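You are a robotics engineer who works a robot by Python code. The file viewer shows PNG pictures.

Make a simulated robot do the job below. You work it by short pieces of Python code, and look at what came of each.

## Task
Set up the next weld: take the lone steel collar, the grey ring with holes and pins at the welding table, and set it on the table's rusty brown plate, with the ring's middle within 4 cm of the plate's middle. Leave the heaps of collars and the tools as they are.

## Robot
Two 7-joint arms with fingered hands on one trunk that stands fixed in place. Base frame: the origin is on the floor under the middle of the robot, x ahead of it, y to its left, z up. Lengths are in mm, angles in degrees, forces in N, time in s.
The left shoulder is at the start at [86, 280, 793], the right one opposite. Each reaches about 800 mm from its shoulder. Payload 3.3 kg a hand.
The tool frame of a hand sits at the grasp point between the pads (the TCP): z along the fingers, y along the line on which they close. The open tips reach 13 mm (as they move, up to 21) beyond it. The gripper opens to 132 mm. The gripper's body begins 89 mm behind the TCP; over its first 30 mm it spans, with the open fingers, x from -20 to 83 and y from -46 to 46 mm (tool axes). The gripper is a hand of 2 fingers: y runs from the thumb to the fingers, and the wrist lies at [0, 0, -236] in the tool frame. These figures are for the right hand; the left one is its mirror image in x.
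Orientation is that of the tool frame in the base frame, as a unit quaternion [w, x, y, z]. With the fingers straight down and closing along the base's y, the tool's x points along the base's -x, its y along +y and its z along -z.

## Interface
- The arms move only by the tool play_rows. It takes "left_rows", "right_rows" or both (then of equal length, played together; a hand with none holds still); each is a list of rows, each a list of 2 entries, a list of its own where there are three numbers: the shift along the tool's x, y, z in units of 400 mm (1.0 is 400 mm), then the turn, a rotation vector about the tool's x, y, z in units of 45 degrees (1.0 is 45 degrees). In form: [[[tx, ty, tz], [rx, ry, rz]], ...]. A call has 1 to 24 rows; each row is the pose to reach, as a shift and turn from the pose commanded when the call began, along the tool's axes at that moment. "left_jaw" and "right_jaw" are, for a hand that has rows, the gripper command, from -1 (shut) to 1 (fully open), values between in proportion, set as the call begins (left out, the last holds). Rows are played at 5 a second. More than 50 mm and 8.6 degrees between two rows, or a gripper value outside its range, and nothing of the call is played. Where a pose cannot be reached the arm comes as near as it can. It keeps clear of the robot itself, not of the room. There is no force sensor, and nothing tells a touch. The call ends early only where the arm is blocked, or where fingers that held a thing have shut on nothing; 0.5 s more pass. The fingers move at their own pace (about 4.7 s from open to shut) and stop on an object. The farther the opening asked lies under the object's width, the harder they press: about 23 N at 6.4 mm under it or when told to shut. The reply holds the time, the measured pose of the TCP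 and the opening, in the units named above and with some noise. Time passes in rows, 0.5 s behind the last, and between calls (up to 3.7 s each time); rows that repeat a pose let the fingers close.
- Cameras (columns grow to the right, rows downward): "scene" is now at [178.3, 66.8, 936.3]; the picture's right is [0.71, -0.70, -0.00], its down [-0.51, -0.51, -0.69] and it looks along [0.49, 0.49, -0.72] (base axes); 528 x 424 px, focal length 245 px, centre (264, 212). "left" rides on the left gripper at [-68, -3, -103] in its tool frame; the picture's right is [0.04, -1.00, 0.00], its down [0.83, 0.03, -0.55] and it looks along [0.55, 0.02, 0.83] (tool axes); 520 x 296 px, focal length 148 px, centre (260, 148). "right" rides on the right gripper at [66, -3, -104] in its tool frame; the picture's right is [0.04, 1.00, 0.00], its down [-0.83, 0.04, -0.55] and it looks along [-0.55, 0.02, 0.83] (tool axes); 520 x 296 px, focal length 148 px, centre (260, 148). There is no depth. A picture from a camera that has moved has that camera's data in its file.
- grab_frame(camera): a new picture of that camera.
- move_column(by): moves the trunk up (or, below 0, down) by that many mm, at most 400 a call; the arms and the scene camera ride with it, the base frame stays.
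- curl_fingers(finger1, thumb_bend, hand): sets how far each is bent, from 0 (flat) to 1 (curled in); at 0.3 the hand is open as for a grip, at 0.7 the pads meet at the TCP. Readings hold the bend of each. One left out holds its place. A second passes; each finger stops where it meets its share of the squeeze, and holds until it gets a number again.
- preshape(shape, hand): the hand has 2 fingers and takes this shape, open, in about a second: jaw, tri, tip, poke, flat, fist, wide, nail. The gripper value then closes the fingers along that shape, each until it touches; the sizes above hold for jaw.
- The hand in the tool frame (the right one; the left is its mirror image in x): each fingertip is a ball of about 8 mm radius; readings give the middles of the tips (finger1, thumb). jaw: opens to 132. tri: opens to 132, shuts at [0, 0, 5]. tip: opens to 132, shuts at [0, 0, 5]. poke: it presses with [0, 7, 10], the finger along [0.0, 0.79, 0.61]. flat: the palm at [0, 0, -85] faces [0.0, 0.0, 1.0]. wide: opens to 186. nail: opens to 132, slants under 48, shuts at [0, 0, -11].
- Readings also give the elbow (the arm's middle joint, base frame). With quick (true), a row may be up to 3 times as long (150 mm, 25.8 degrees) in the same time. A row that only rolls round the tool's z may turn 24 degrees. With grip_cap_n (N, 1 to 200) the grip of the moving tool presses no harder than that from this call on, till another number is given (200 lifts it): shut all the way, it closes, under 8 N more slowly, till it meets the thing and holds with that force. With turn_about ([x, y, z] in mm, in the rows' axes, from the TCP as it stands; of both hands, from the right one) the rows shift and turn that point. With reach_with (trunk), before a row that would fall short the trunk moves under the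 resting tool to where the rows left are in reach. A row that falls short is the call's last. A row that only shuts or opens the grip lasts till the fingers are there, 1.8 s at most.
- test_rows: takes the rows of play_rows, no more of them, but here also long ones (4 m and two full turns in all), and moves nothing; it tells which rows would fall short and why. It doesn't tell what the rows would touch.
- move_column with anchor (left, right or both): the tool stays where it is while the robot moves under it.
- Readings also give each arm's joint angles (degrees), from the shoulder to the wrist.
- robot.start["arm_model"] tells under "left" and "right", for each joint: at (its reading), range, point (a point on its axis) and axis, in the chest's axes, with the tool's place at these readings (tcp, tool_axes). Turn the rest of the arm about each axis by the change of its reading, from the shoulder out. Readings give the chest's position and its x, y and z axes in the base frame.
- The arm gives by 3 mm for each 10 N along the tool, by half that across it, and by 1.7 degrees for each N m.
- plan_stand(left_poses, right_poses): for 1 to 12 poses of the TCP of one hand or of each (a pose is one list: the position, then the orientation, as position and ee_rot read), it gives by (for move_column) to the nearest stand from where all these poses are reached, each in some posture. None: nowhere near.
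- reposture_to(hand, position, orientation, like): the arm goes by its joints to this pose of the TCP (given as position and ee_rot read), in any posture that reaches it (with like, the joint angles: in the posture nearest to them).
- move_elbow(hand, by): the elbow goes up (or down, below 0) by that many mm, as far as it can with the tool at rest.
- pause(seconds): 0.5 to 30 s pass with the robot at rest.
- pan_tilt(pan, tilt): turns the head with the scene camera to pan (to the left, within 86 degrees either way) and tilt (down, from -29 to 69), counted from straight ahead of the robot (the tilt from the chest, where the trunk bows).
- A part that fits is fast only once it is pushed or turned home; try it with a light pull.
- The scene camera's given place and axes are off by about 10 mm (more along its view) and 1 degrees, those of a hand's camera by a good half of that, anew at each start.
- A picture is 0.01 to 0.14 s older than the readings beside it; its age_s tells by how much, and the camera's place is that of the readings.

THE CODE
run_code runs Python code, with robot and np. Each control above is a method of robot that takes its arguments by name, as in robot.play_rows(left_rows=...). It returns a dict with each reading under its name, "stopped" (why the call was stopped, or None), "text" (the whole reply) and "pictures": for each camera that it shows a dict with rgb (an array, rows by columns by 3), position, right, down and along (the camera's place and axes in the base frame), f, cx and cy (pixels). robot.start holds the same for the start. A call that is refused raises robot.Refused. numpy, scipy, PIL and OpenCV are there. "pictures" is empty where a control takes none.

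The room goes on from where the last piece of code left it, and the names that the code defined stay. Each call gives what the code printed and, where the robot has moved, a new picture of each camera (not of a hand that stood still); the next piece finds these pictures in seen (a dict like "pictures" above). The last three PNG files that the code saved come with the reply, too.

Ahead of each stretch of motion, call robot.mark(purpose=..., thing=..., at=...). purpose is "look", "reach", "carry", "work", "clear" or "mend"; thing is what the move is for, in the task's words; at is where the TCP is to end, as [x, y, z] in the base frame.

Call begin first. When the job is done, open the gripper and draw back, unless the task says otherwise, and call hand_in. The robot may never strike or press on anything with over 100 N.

Request:
begin()

```text
The code runs in /workdir/runs/start0.
time: 0.0
left_position: [274.0, 413.9, 730.7]
left_ee_rot: [0.0, 0.0, 1.0, 0.0]
left_finger_gap: 131.9
left_shape: jaw
left_bend: [0.3, 0.3]
left_fingertips: [[-0.8, 73.9, 4.9], [0.3, -74.8, 4.7]]
left_joint angles: [35.0, 142.8, 8.5, 128.9, -69.5, 55.2, -134.2]
left_elbow: [48.9, 452.4, 1025.8]
right_position: [343.0, 51.9, 817.2]
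right_ee_rot: [-0.002, 0.001, 1.0, 0.0]
right_finger_gap: 132.0
right_shape: jaw
right_bend: [0.3, 0.3]
right_fingertips: [[-0.1, 73.6, 4.8], [-0.3, -74.7, 5.3]]
right_joint angles: [166.8, -21.6, -134.3, 50.1, 72.9, 99.7, -148.4]
right_elbow: [241.3, -153.4, 1006.2]
trunk travel left (down, up): [-80.0, 680.0]
chest position: [71.6, 2.1, 798.4]
chest axes: [[0.9459, -0.0009, -0.3244], [0.0002, 1.0, -0.0021], [0.3244, 0.0019, 0.9459]]
head pan, tilt: [45.3, 45.8]
at 0 s; pictures: scene, right, left
```

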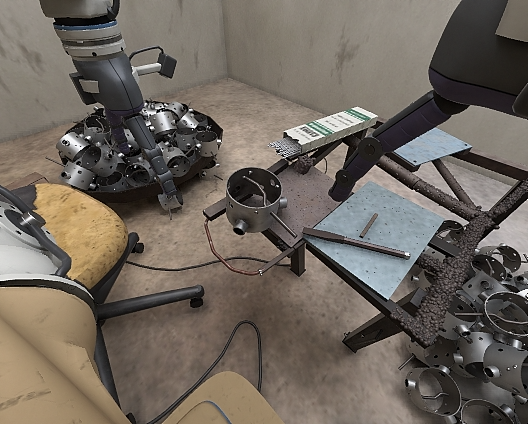

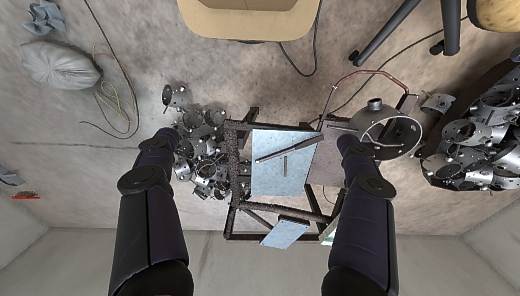

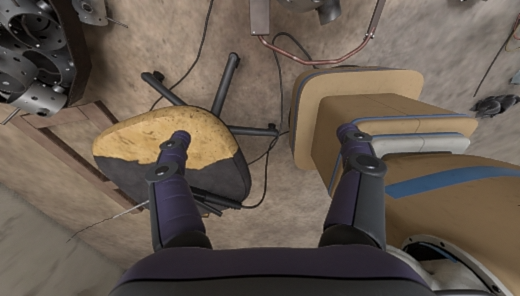

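```python
from PIL import Image
import os
S=robot.start
print(S.keys())
for k,p in S['pictures'].items():
    print(k,{a:(b if a!='rgb' else b.shape) for a,b in p.items()})
def save(p,name,box=None,s=4):
    im=Image.fromarray(p['rgb'])
    if box: im=im.crop(box)
    im=im.resize((im.width*s,im.height*s),Image.BICUBIC); im.save(name)
P=S['pictures']
save(P['scene'],'a.png',(180,110,460,320),5)
save(P['right'],'b.png',(220,50,460,260),5)
save(P['left'],'c.png',None,2)
print(S['arm_model'])
```

```text
dict_keys(['stopped', 'text', 'time', 'left_position', 'left_ee_rot', 'left_finger_gap', 'left_shape', 'left_bend', 'left_fingertips', 'left_joint angles', 'left_elbow', 'right_position', 'right_ee_rot', 'right_finger_gap', 'right_shape', 'right_bend', 'right_fingertips', 'right_joint angles', 'right_elbow', 'trunk travel left (down, up)', 'chest position', 'chest axes', 'head pan, tilt', 'pictures', 'arm_model'])
scene {'position': array([178.3,  66.8, 936.3]), 'right': array([ 0.7106, -0.7036, -0.0012]), 'down': array([-0.5069, -0.5108, -0.6944]), 'along': array([ 0.4879,  0.494 , -0.7196]), 'f': 245.1, 'cx': 264.0, 'cy': 212.0, 'age_s': 0.038, 'rgb': (424, 528, 3)}
right {'position': array([275.8,  47.8, 922.2]), 'right': array([-0.0391,  0.9992, -0.    ]), 'down': array([0.8338, 0.0327, 0.551 ]), 'along': array([ 0.5506,  0.0216, -0.8345]), 'f': 148.0, 'cx': 260.0, 'cy': 148.0, 'age_s': 0.049, 'rgb': (296, 520, 3)}
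left {'position': array([342.6, 409.6, 833.4]), 'right': array([-4.090e-02, -9.992e-01,  2.000e-04]), 'down': array([-0.8315,  0.034 ,  0.5544]), 'along': array([-0.5539,  0.0225, -0.8322]), 'f': 148.0, 'cx': 260.0, 'cy': 148.0, 'age_s': 0.045, 'rgb': (296, 520, 3)}
{'left': {'at': [34.99, 142.78, 8.46, 128.93, -69.49, 55.17, -134.17], 'range': [[-66.0, 170.0], [-23.0, 147.0], [-147.0, 147.0], [2.0, 144.0], [-84.0, 84.0], [-115.0, 115.0], [-172.0, 172.0]], 'point': [[16.6, 212.5, 0.6], [16.5, 278.5, 0.7], [-23.6, 331.2, 57.7], [-95.9, 450.9, 208.7], [81.3, 368.8, 252.4], [133.8, 409.5, 228.0], [151.8, 409.6, 176.0]], 'axis': [[0.0007, -1.0, -0.002], [0.8171, -0.0006, 0.5766], [0.4595, -0.6033, -0.6518], [0.4646, 0.7887, -0.4025], [-0.1182, -0.3952, -0.9109], [-0.6592, 0.7173, -0.2257], [-0.3271, -0.0033, 0.945]], 'slides': [False, False, False, False, False, False, False], 'tcp': [211.2, 410.2, 4.6], 'tool_axes': [[-0.945, 0.0001, -0.3271], [-0.001, 1.0, 0.0032], [0.3271, 0.0033, -0.945]]}, 'right': {'at': [166.84, -21.58, -134.26, 50.13, 72.92, 99.67, -148.4], 'range': [[-66.0, 170.0], [-23.0, 147.0], [-147.0, 147.0], [2.0, 144.0], [-84.0, 84.0], [-115.0, 115.0], [-172.0, 172.0]], 'point': [[16.9, -215.8, -0.2], [16.9, -281.9, -0.4], [35.1, -249.9, 78.9], [95.1, -156.4, 252.1], [209.1, -12.6, 331.8], [170.6, 46.8, 331.4], [188.5, 47.0, 279.4]], 'axis': [[0.0007, -1.0, -0.002], [0.9746, 0.0011, -0.224], [0.208, 0.3662, 0.907], [-0.7559, 0.6487, -0.0886], [-0.2384, -0.1467, 0.96], [-0.8049, -0.5233, -0.2798], [0.3263, 0.0036, -0.9453]], 'slides': [False, False, False, False, False, False, False], 'tcp': [247.7, 47.6, 107.9], 'tool_axes': [[-0.9453, 0.0008, -0.3263], [-0.0004, 1.0, 0.0036], [0.3263, 0.0036, -0.9453]]}}
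at 0 s; pictures: a.png, b.png, c.png
```

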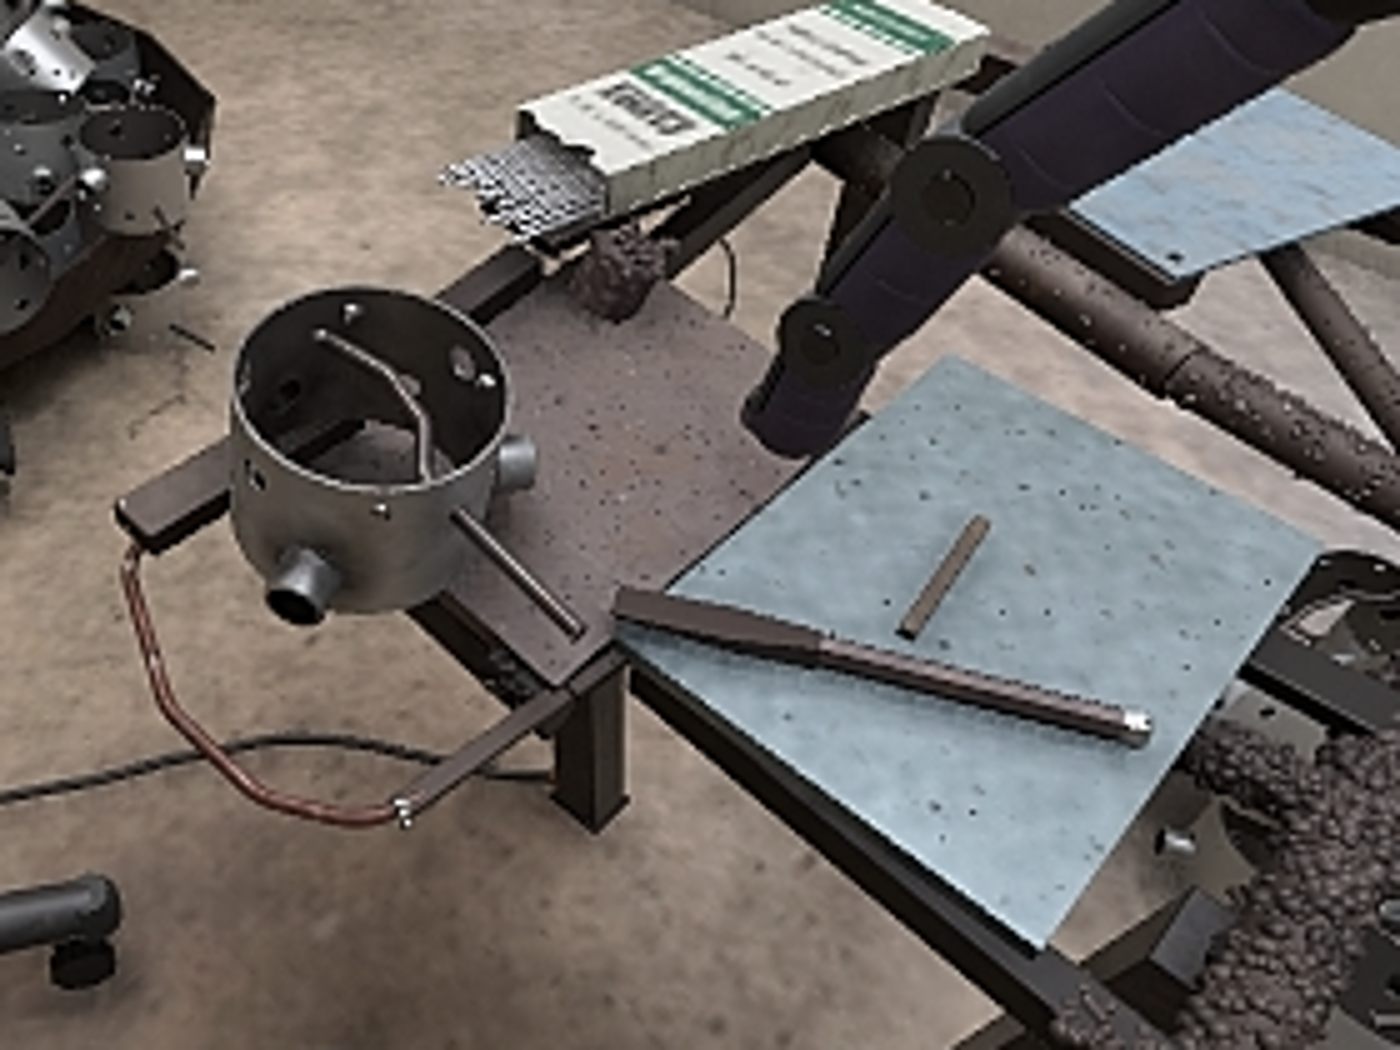

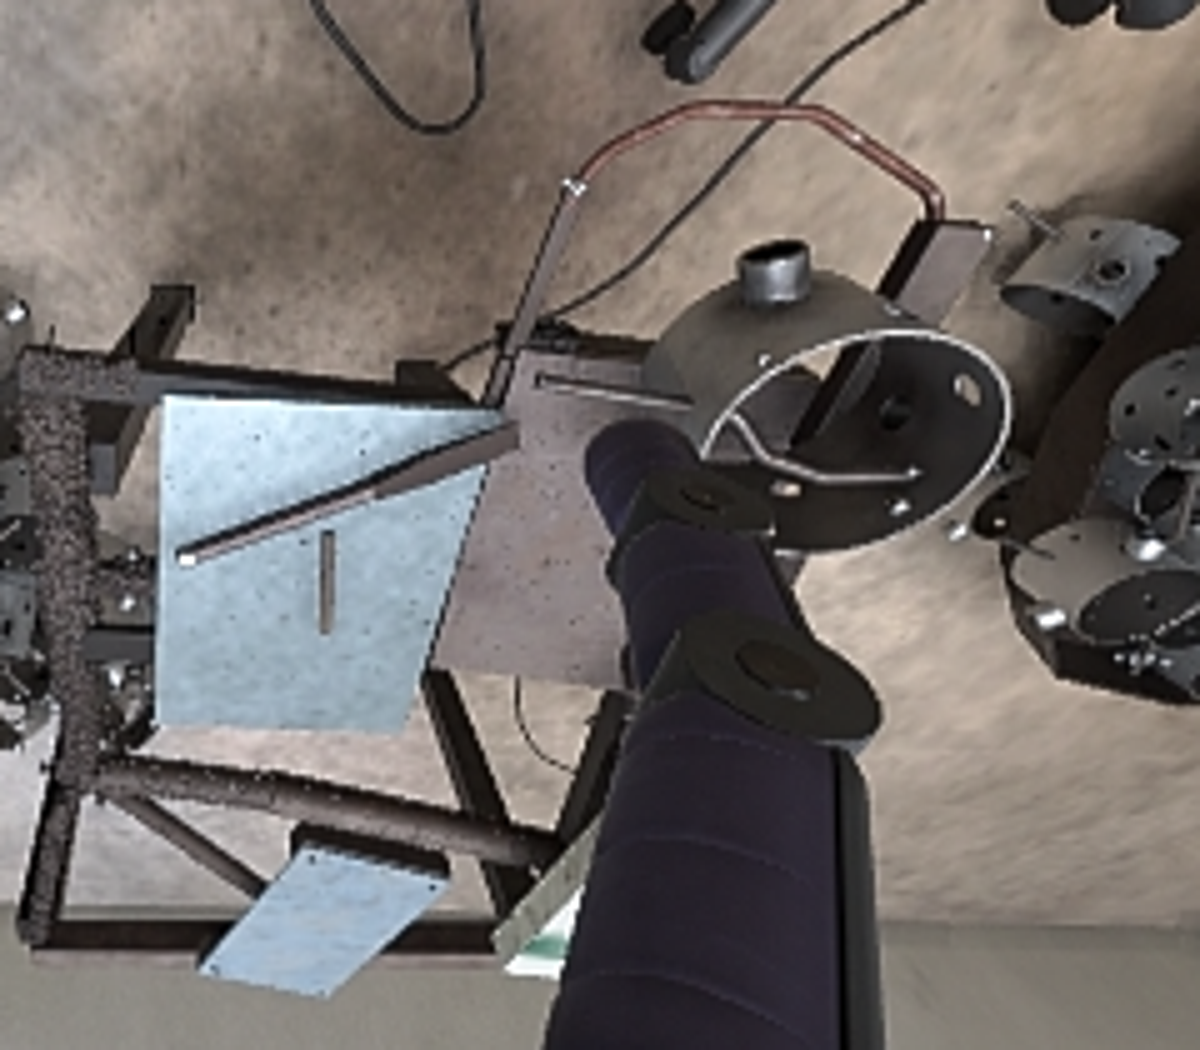

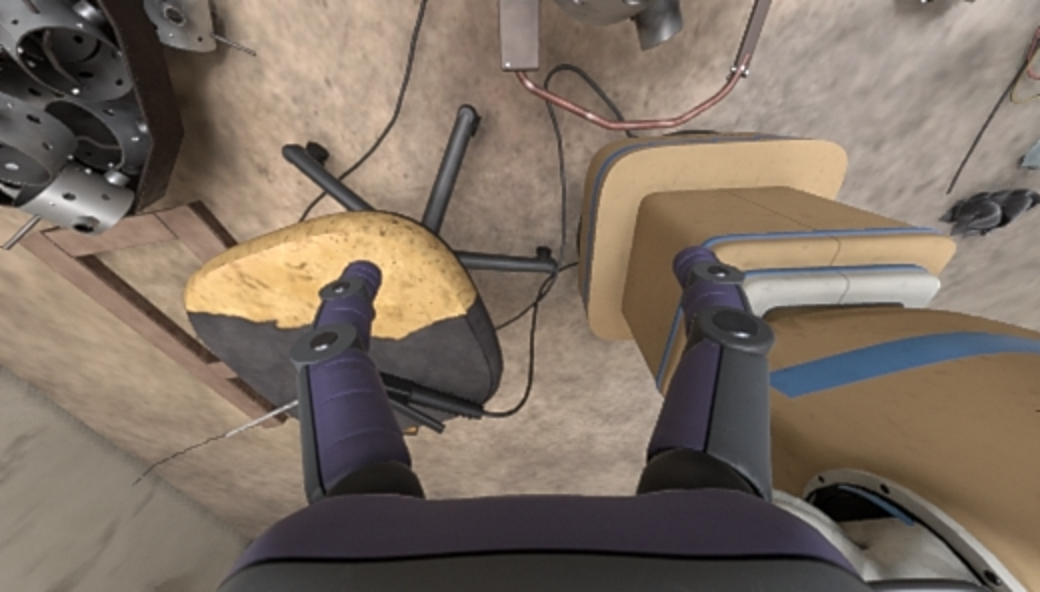

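```python
def ray(p,u,v):
    d=p['along']+p['right']*(u-p['cx'])/p['f']+p['down']*(v-p['cy'])/p['f']
    return np.array(p['position'],float),d/np.linalg.norm(d)
def tri(*obs):
    A=np.zeros((3,3));b=np.zeros(3);R=[]
    for p,u,v in obs:
        o,d=ray(p,u,v);M=np.eye(3)-np.outer(d,d);A+=M;b+=M@o;R.append((o,M))
    x=np.linalg.solve(A,b)
    return x.round(1),[round(float(np.linalg.norm(M@(x-o))),1) for o,M in R]
def onz(p,u,v,z):
    o,d=ray(p,u,v);return o+d*(z-o[2])/d[2]
def proj(p,X):
    d=np.array(X,float)-p['position'];z=d@p['along']
    return np.stack([p['cx']+p['f']*(d@p['right'])/z,p['cy']+p['f']*(d@p['down'])/z],-1)
sc=lambda u,v:(P['scene'],180+u/5,110+v/5)
rc=lambda u,v:(P['right'],220+u/5,50+v/5)
lc=lambda u,v:(P['left'],u/2,v/2)
F={'blueNR':(sc(1043,948),rc(163,397)),'blueFR':(sc(1325,548),rc(155,724)),'blueFL':(sc(948,355),rc(402,732)),
'chisel':(sc(1137,722),rc(186,556)),'rod1':(sc(983,520),rc(326,632)),'rod2':(sc(906,632),rc(328,533)),
'bolt':(sc(402,810),rc(573,186),lc(738,72)),'barend':(sc(120,510),rc(988,234),lc(507,65)),
'pinend':(sc(580,632),rc(540,380)),'inpin':(sc(320,335),rc(914,472)),'boss':(sc(293,607),rc(775,252)),'plateN':(sc(555,685),rc(520,348)),
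'stud':(sc(381,511),rc(765,359)),'stud2':(sc(352,312),rc(899,507)),'chisel2':(sc(618,590),rc(518,447))}
for k,o in F.items(): print(k,*tri(*o))
save(P['scene'],'a.png',(215,150,345,255),10)
save(P['right'],'b.png',(300,85,435,200),9)
```

```text
blueNR [501.9  37.9 466.7] [6.5, 6.5]
blueFR [1212.4   19.3  165.8] [4.6, 4.6]
blueFL [965.4 304.  361.6] [5.5, 5.5]
chisel [667.9  57.2 431. ] [6.0, 6.0]
rod1 [798.1 194.5 381.3] [0.3, 0.3]
rod2 [644.9 171.7 423.3] [1.8, 1.8]
bolt [345.7 236.1 533.4] [7.6, 1.1, 8.3]
barend [354.  421.4 558.4] [9.9, 5.3, 10.1]
pinend [445.6 244.8 539.9] [1.4, 1.4]
inpin [460.3 417.8 595.8] [6.4, 6.4]
boss [366.9 333.2 550.2] [3.4, 3.4]
plateN [448.4 254.6 488.2] [0.2, 0.2]
stud [407.4 322.5 586.8] [4.6, 4.6]
stud2 [477.6 414.7 601.8] [6.8, 6.8]
chisel2 [531.1 282.9 464.3] [2.0, 2.0]
at 0 s; pictures: a.png, b.png
```

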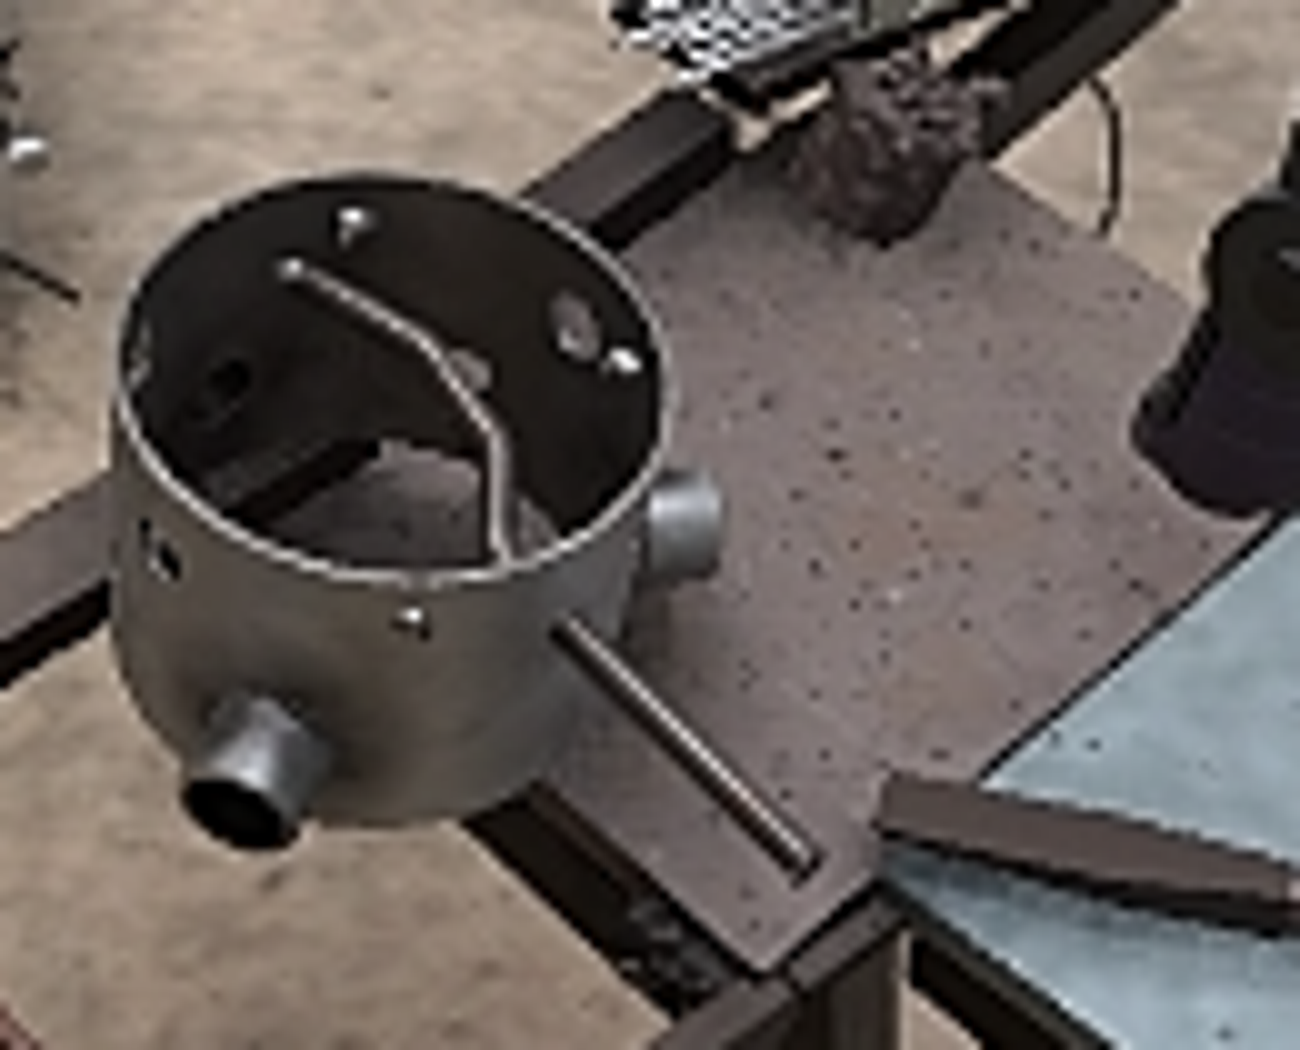

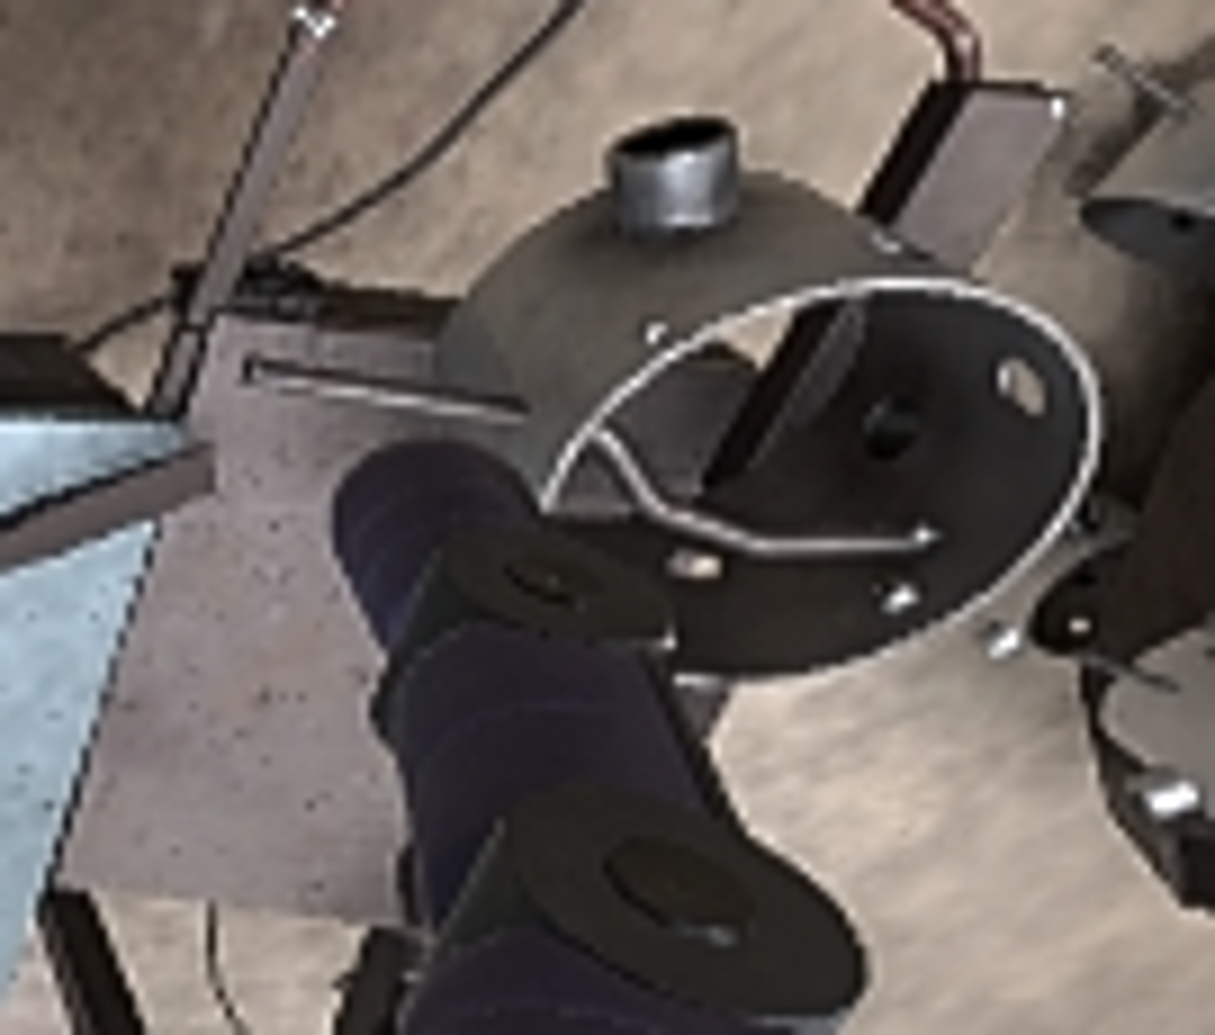

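```python
def avg(cam,n=6):
    fr=[robot.grab_frame(camera=cam)['pictures'][cam] for _ in range(n)]
    p=dict(fr[-1]); p['rgbf']=np.mean([f['rgb'].astype(float) for f in fr],0); p['rgb']=p['rgbf'].round().astype(np.uint8)
    for k in ('position','right','down','along'): p[k]=np.mean([f[k] for f in fr],0)
    return p
A0={c:avg(c,5) for c in ('scene','right','left')}
for c in A0: print(c,A0[c]['position'],A0[c]['along'])
def saveg(p,name,box=None,s=4,g=0.6):
    a=p.get('rgbf',p['rgb'].astype(float))
    a=(255*(a/255)**g).clip(0,255).astype(np.uint8)
    im=Image.fromarray(a)
    if box: im=im.crop(box)
    im=im.resize((im.width*s,im.height*s),Image.LANCZOS); im.save(name); return im
saveg(A0['scene'],'a.png',(195,150,325,285),9)
saveg(A0['right'],'b.png',(300,60,435,200),8)
saveg(A0['left'],'c.png',(230,0,400,80),8)
```

```text
scene [178.3  66.8 936.3] [ 0.4879  0.494  -0.7196]
right [275.8  47.8 922.2] [ 0.5506  0.0216 -0.8345]
left [342.6 409.6 833.4] [-0.5539  0.0225 -0.8322]
at 0 s; pictures: a.png, b.png, c.png
```

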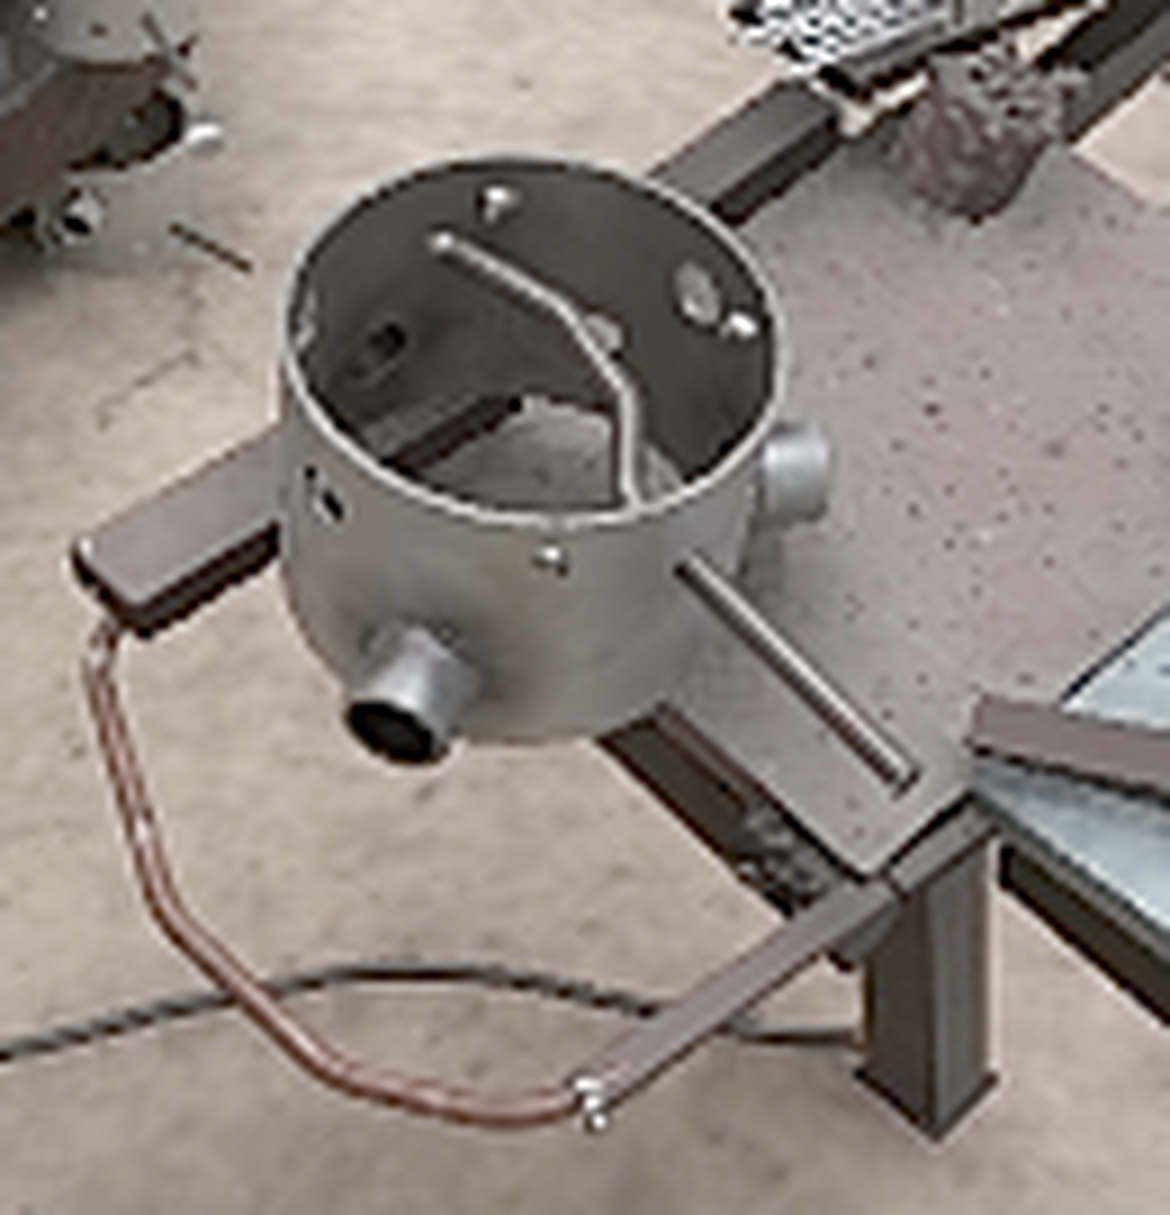

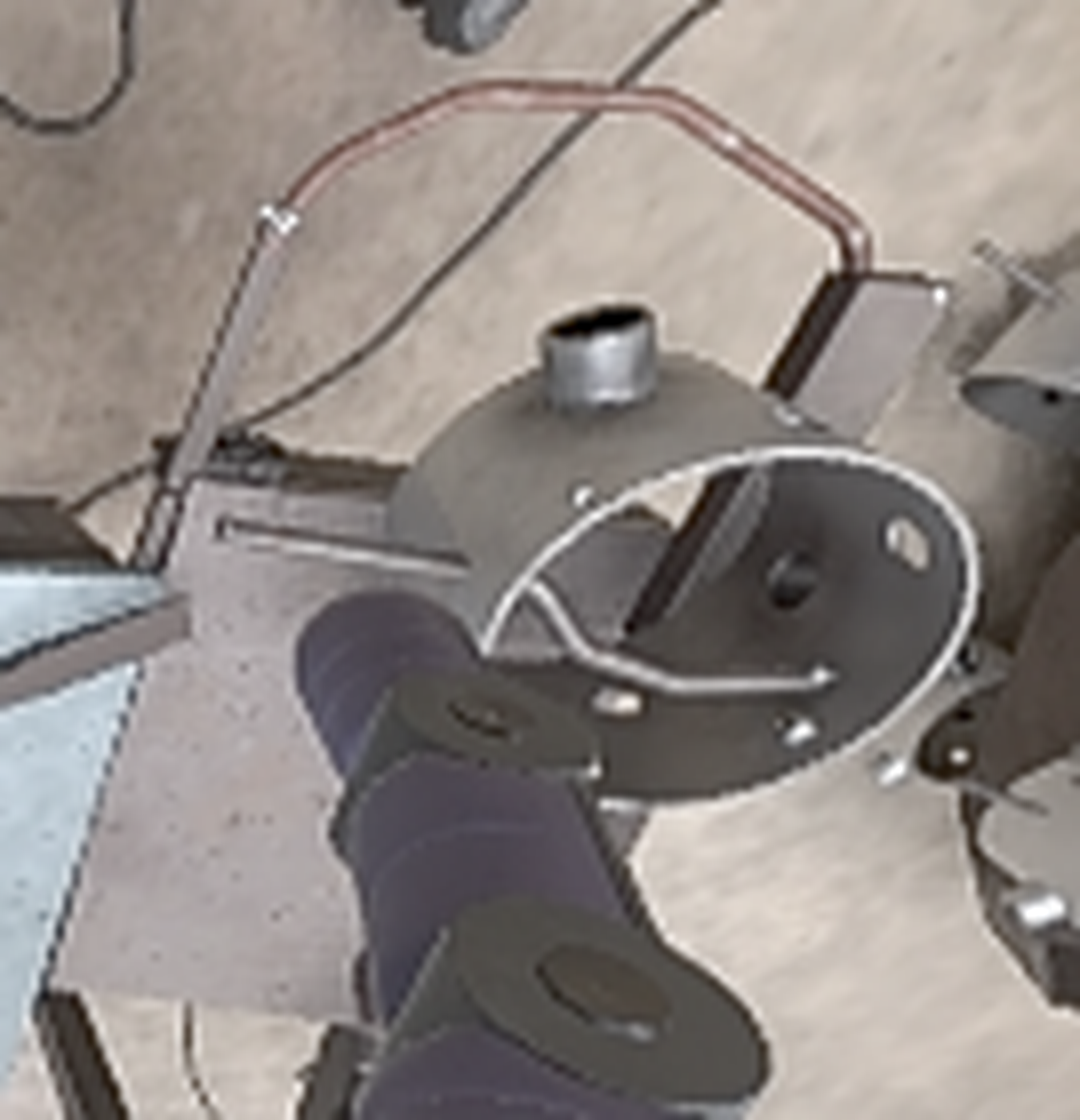

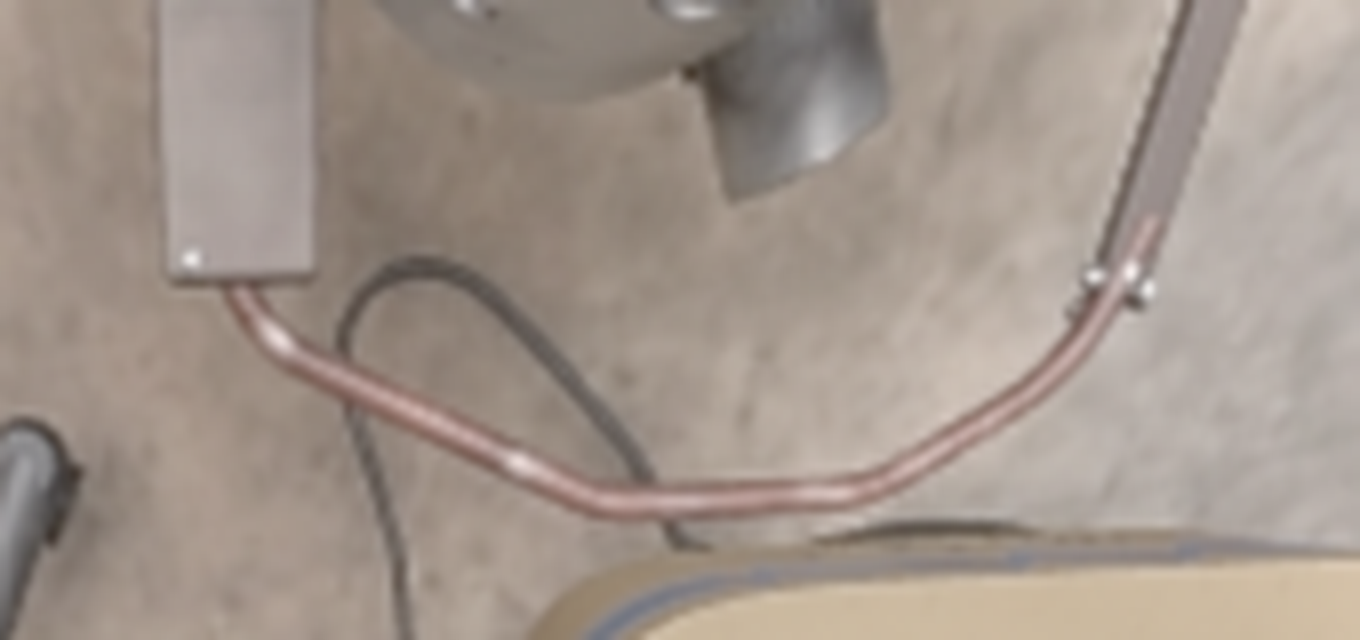

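```python
saveg(A0['scene'],'a.png',None,3,0.7)
saveg(A0['right'],'b.png',None,3,0.7)
saveg(A0['left'],'c.png',None,3,0.7)
```

```text
at 0 s; pictures: a.png, b.png, c.png
```

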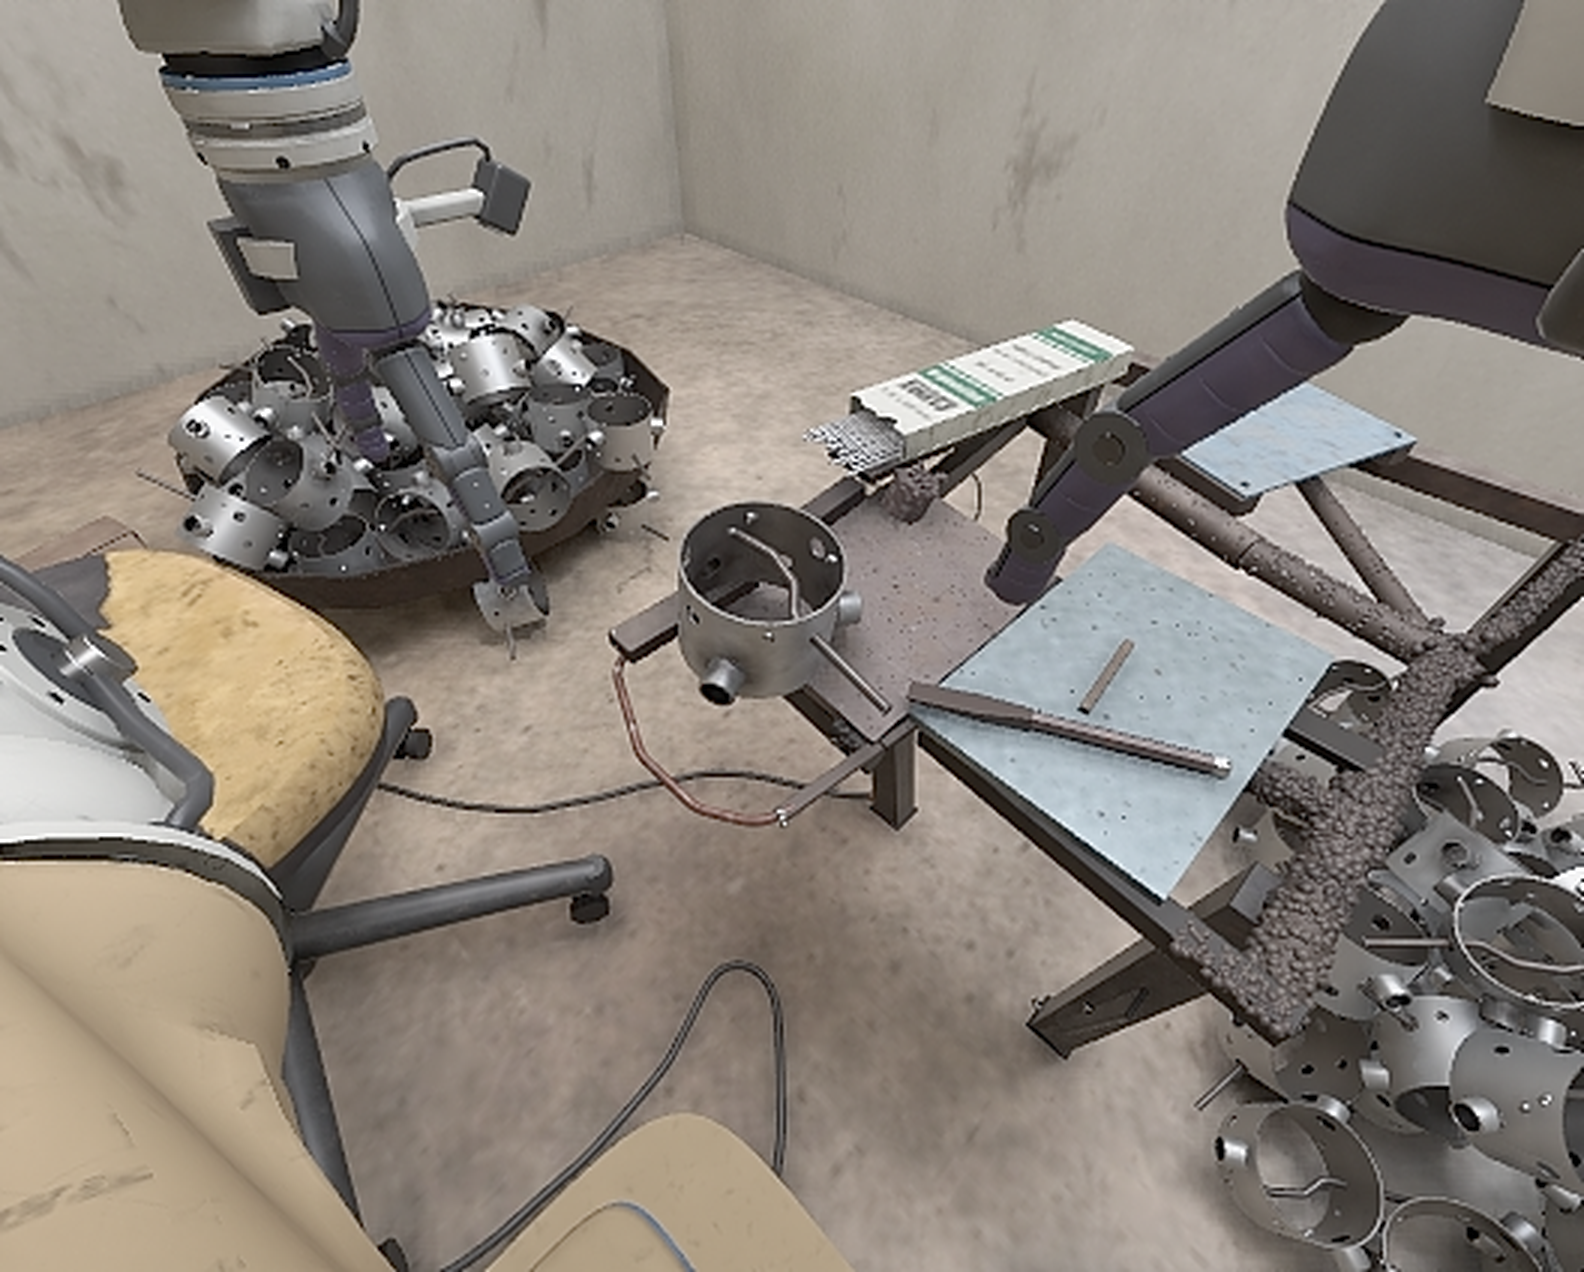

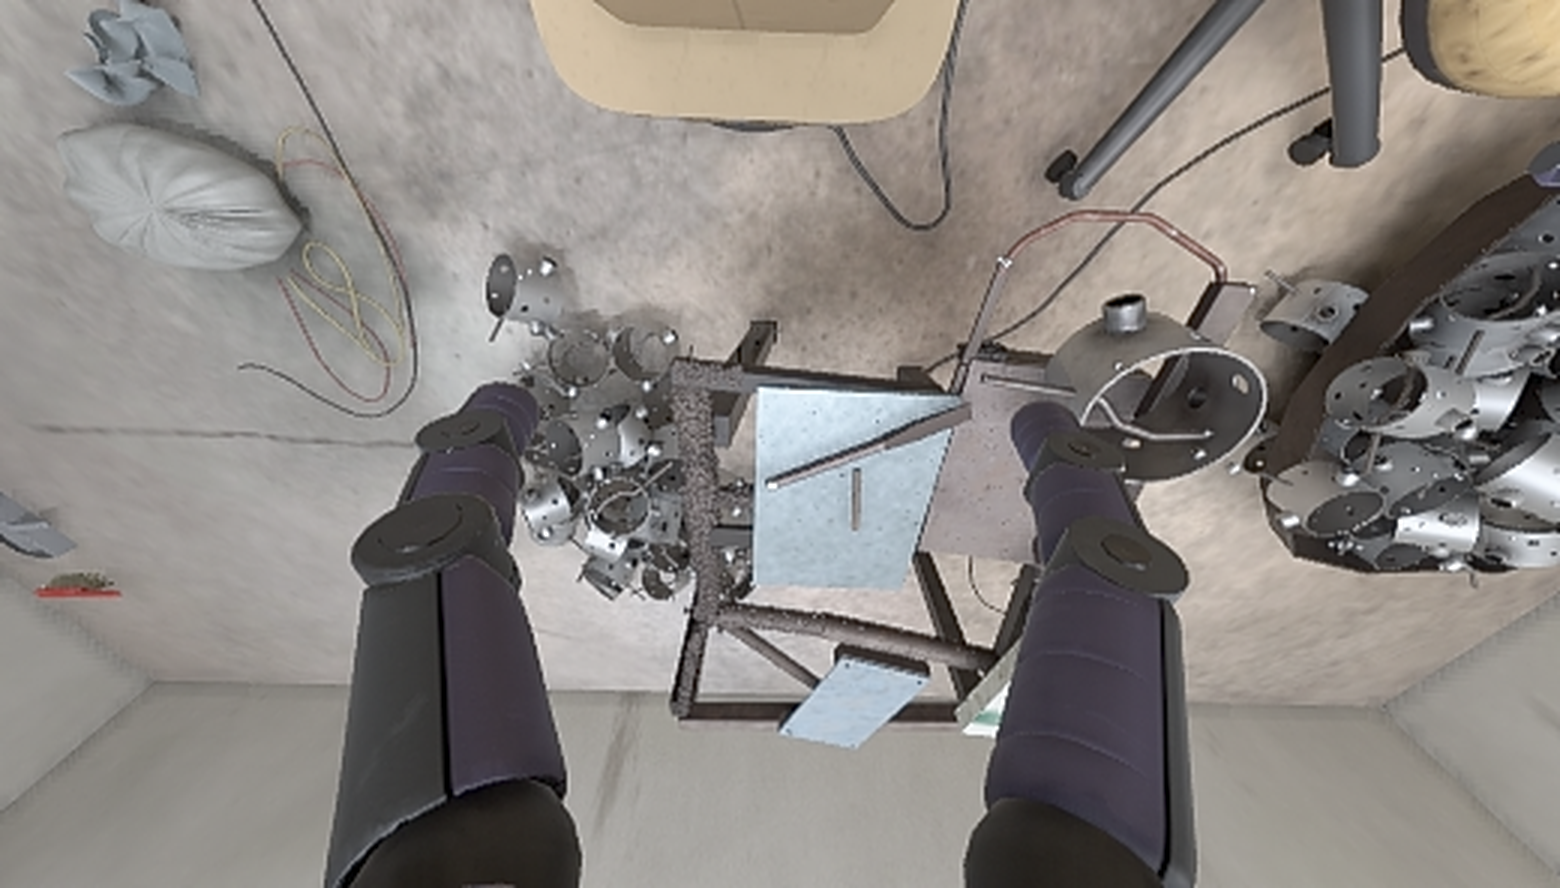

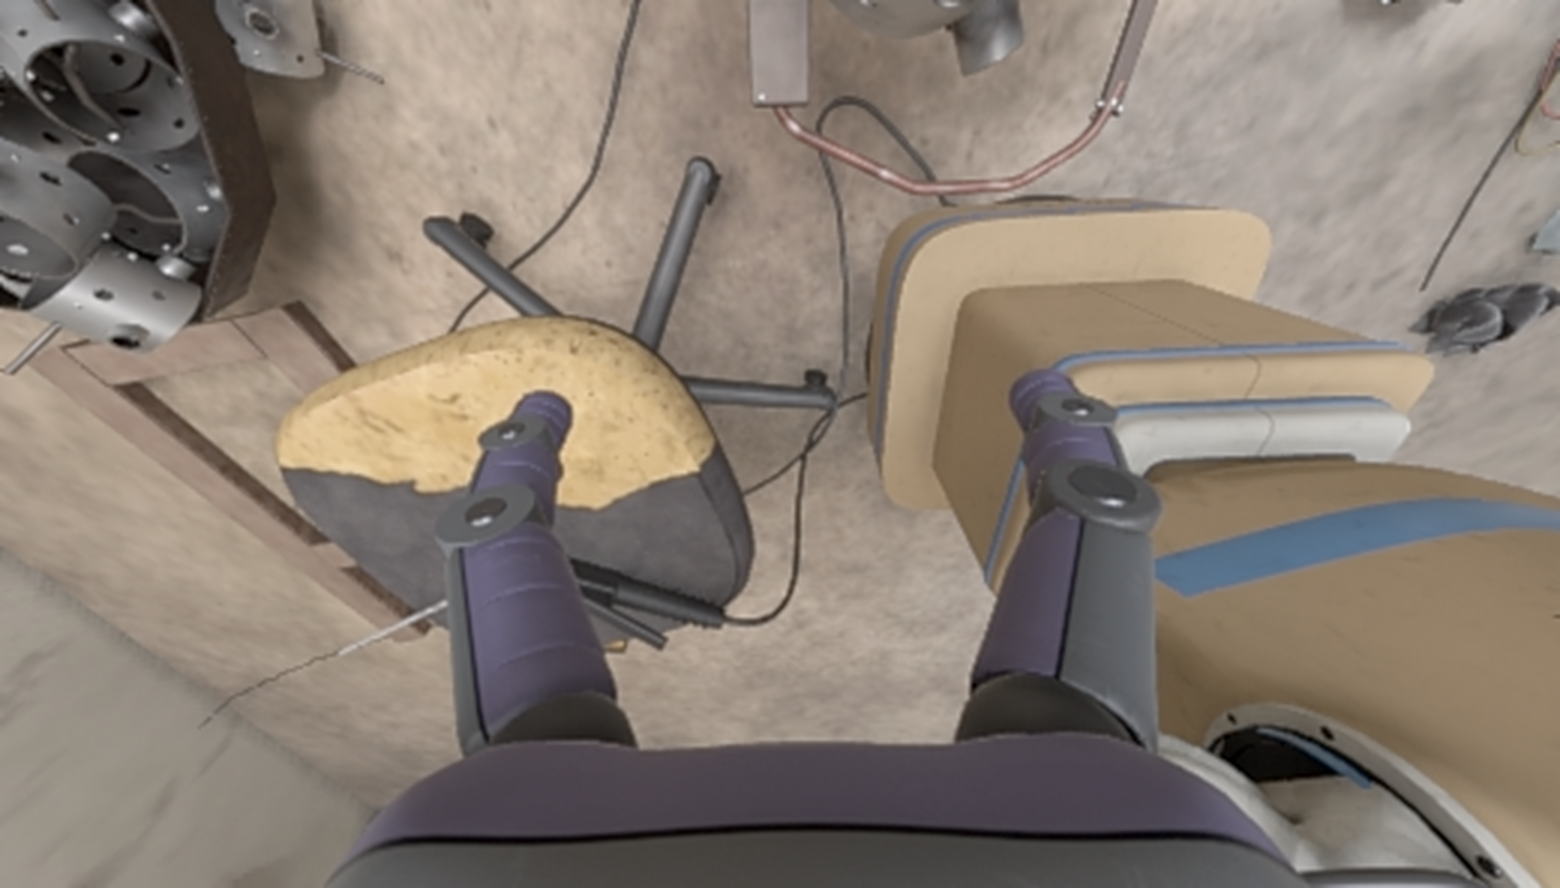

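```python
from scipy.optimize import least_squares
from scipy.spatial.transform import Rotation as Rot
def corr(p,c):
    q=dict(p);M=np.stack([p['right'],p['down'],p['along']],1)
    U,_,Vt=np.linalg.svd(M);M=U@Vt
    q['position']=p['position']+M@c[:3]
    M2=M@Rot.from_rotvec(np.radians(c[3:6])).as_matrix()
    q['right'],q['down'],q['along']=M2.T
    return q
VIEWS={'s0':('scene',A0['scene']),'r0':('right',A0['right']),'l0':('left',A0['left'])}
def o3(v,a,b,s=0.7): return (v,a/3,b/3,s)
s9=lambda a,b,s=0.5:('s0',195+a/9,150+b/9,s)
r8=lambda a,b,s=0.5:('r0',300+a/8,60+b/8,s)
l8=lambda a,b,s=0.5:('l0',230+a/8,b/8,s)
s5=lambda a,b,s=0.5:('s0',180+a/5,110+b/5,s)
r5=lambda a,b,s=0.5:('r0',220+a/5,50+b/5,s)
PT={
'corner':dict(o=[o3('s0',686,233),o3('r0',1386,708)],z=(0,3)),
'cable':dict(o=[o3('s0',745,965,2),o3('r0',922,228,1.5),o3('l0',848,100,1.5)],z=(4,3)),
'fpin':dict(o=[o3('s0',513,657),o3('r0',1268,272),o3('l0',383,80)]),
'cast1':dict(o=[o3('s0',589,908,1),o3('r0',1061,166,1)],z=(25,8)),
'cast2':dict(o=[o3('s0',415,743,1),o3('r0',1308,149,1),o3('l0',475,228,1)],z=(25,8)),
'foot1':dict(o=[o3('s0',1027,1025),o3('r0',777,322)],z=(3,3)),
'foot2':dict(o=[o3('s0',1065,1059),o3('r0',751,321)],z=(3,3)),
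'lth':dict(o=[o3('s0',515,580,2),o3('l0',1040,395,2),o3('r0',1553,165,3)],X=([273.7,339.1,726.0],1)),
'lf':dict(o=[o3('s0',377,450,2),o3('l0',545,415,2)],X=([274.8,487.8,725.8],1)),
'rf':dict(o=[o3('s0',1017,575,2),o3('r0',1043,432,2)],X=([343.1,125.5,812.4],1)),
'rth':dict(o=[o3('r0',503,412,2)],X=([343.3,-22.8,812],1)),
'blueNR':dict(o=[s5(1043,948),r5(163,397)],pl='blue'),
'blueFR':dict(o=[s5(1325,548),r5(155,724)],pl='blue'),
'blueFL':dict(o=[s5(948,355),r5(402,732)],pl='blue'),
'chisel':dict(o=[s5(1137,722),r5(186,556)]),
'rod1':dict(o=[s5(983,520),r5(326,632)],pl='rod'),'rod2':dict(o=[s5(906,632),r5(328,533)],pl='rod'),
'bolt':dict(o=[s9(592,1098),r8(277,217),l8(1118,282)]),
'barspot':dict(o=[s9(87,545),r8(940,294),l8(190,260)],pl='bar'),
'barc':dict(o=[s9(133,607),r8(860,277),l8(313,272)],pl='bar'),
'pinend':dict(o=[s9(905,780),r8(222,528)]),
'pinroot':dict(o=[s9(685,563),r8(468,568,1)]),
'inpin':dict(o=[s9(440,241),r8(822,677)]),
'boss':dict(o=[s9(388,730),r8(598,322),l8(812,165,2)]),
'plateN':dict(o=[s9(868,876),r8(197,480)],pl='plate'),
'stud':dict(o=[s9(550,556),r8(584,495)]),
'stud2':dict(o=[s9(497,198),r8(798,732)]),
'hole':dict(o=[s9(600,335),r8(617,702)]),
'sblue1':dict(o=[o3('s0',1246,499),o3('r0',842,657)],pl='sb'),
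'sblue2':dict(o=[o3('s0',1417,440),o3('r0',779,731)],pl='sb'),
}
CAMS=['scene','right','left'];SIG={'scene':[7,7,12,.8,.8,.8],'right':[4,4,7,.5,.5,.5],'left':[4,4,7,.5,.5,.5]}
def BA(verbose=True):
    global C,V,X3
    names=list(PT);x0=[np.zeros(18)]
    for n in names:
        d=PT[n]
        if 'X' in d: x0.append(d['X'][0])
        elif 'z' in d: v,a,b,_=d['o'][0];x0.append(onz(VIEWS[v][1],a,b,d['z'][0]))
        elif len(d['o'])==1: v,a,b,_=d['o'][0];x0.append(onz(VIEWS[v][1],a,b,520))
        else: x0.append(tri(*[(VIEWS[v][1],a,b) for v,a,b,_ in d['o']])[0])
    x0=np.concatenate(x0)
    def res(x):
        C={c:x[6*i:6*i+6] for i,c in enumerate(CAMS)}
        V={k:corr(p,C[c]) for k,(c,p) in VIEWS.items()}
        r=[C[c]/SIG[c] for c in CAMS];pl={}
        for i,n in enumerate(names):
            X=x[18+3*i:21+3*i];d=PT[n]
            for v,a,b,s in d['o']: r.append((proj(V[v],X)-[a,b])/s)
            if 'z' in d: r.append([(X[2]-d['z'][0])/d['z'][1]])
            if 'X' in d: r.append((X-d['X'][0])/d['X'][1])
            if 'pl' in d: pl.setdefault(d['pl'],[]).append(X[2])
        for z in pl.values(): r.append((np.array(z)-np.mean(z))/1.0)
        return np.concatenate(r)
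    s=least_squares(res,x0,loss='soft_l1',f_scale=1.5,x_scale='jac');x=s.x
    C={c:x[6*i:6*i+6] for i,c in enumerate(CAMS)}
    V={k:corr(p,C[c]) for k,(c,p) in VIEWS.items()}
    X3={n:x[18+3*i:21+3*i] for i,n in enumerate(names)}
    sd=np.sqrt(np.diag(np.linalg.pinv(s.jac.T@s.jac)))
    if verbose:
        print('cost',s.cost)
        for c in CAMS: print(c,C[c].round(2))
        for i,n in enumerate(names): print(n,X3[n].round(1),sd[18+3*i:21+3*i].round(1),[round(float(np.linalg.norm(proj(V[v],X3[n])-[a,b])),1) for v,a,b,_ in PT[n]['o']])
np.set_printoptions(suppress=True)
BA()
```

```text
cost 18.526226952627866
scene [  7.38  -9.17 -19.15   0.2    0.41  -0.09]
right [ 2.74  2.06  5.46  0.08 -0.23  0.3 ]
left [-2.63  8.31 -4.88 -0.21 -0.45 -0.22]
corner [2087.7 2563.9    0.1] [36.4 49.7  3. ] [1.2, 0.8]
cable [391.2 323.9   4.4] [6.1 7.1 3. ] [4.8, 0.8, 1.8]
fpin [438.9 970.9  47. ] [ 6.4 19.1 20.5] [0.3, 0.2, 0.1]
cast1 [286.  530.7  25.3] [5.2 6.9 7.9] [0.2, 0.2]
cast2 [246.6 936.5  24.6] [5.5 9.5 7.7] [0.7, 0.5, 0.2]
foot1 [578.3  52.8   3. ] [6.  4.5 3. ] [0.1, 0.1]
foot2 [578.1   1.    3. ] [6.1 4.5 3. ] [0.1, 0.3]
lth [274.1 338.8 725. ] [0.9 1.  1.2] [2.7, 0.8, 3.6]
lf [274.5 487.7 725.9] [1. 1. 1.] [0.9, 0.8]
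rf [343.2 125.8 812.7] [0.9 1.  1. ] [0.3, 1.0]
rth [343.1 -23.  812. ] [1. 1. 1.] [0.9]
blueNR [461.8  35.7 551.9] [ 6.3  1.9 10. ] [0.1, 0.2]
blueFR [731.   31.3 551.9] [13.2  2.7 10. ] [0.2, 0.3]
blueFL [736.  218.6 551.9] [13.4  5.  10. ] [0.1, 0.1]
chisel [551.   51.8 578.4] [12.6  2.  13.9] [0.1, 0.2]
rod1 [626.3 145.7 561. ] [12.   3.5 11.3] [0.1, 0.2]
rod2 [544.4 137.1 561. ] [ 9.6  3.1 11.3] [0.2, 0.3]
bolt [349.3 234.6 536.4] [1.8 1.8 2.7] [0.4, 0.3, 0.1]
barspot [359.1 423.7 561.3] [1.7 1.9 2.7] [0.3, 0.1, 0.2]
barc [356.1 400.1 560.1] [1.7 1.8 2.6] [0.3, 0.5, 0.3]
pinend [426.3 218.  592.8] [4.4 3.7 7.4] [0.0, 0.0]
pinroot [430.  286.  605.8] [ 6.9  6.9 10.1] [0.1, 0.5]
inpin [455.5 394.8 621.1] [4.5 6.7 6.2] [0.0, 0.0]
boss [366.5 315.8 576. ] [1.8 2.3 3.2] [0.0, 0.1, 0.3]
plateN [427.1 224.6 552.5] [4.9 4.1 8.9] [0.3, 0.4]
stud [400.8 298.5 620.2] [3.3 4.6 5.8] [0.2, 0.2]
stud2 [470.2 389.7 629. ] [4.9 6.8 6.2] [0.0, 0.0]
hole [487.5 371.4 586.5] [5.9 7.2 7.9] [0.2, 0.2]
sblue1 [868.1 157.2 563.8] [79.3 12.8 46.2] [0.1, 0.2]
sblue2 [1093.    76.   563.8] [106.6   5.1  46.2] [0.4, 0.7]
at 0 s; pictures: none, as the robot has not moved
```

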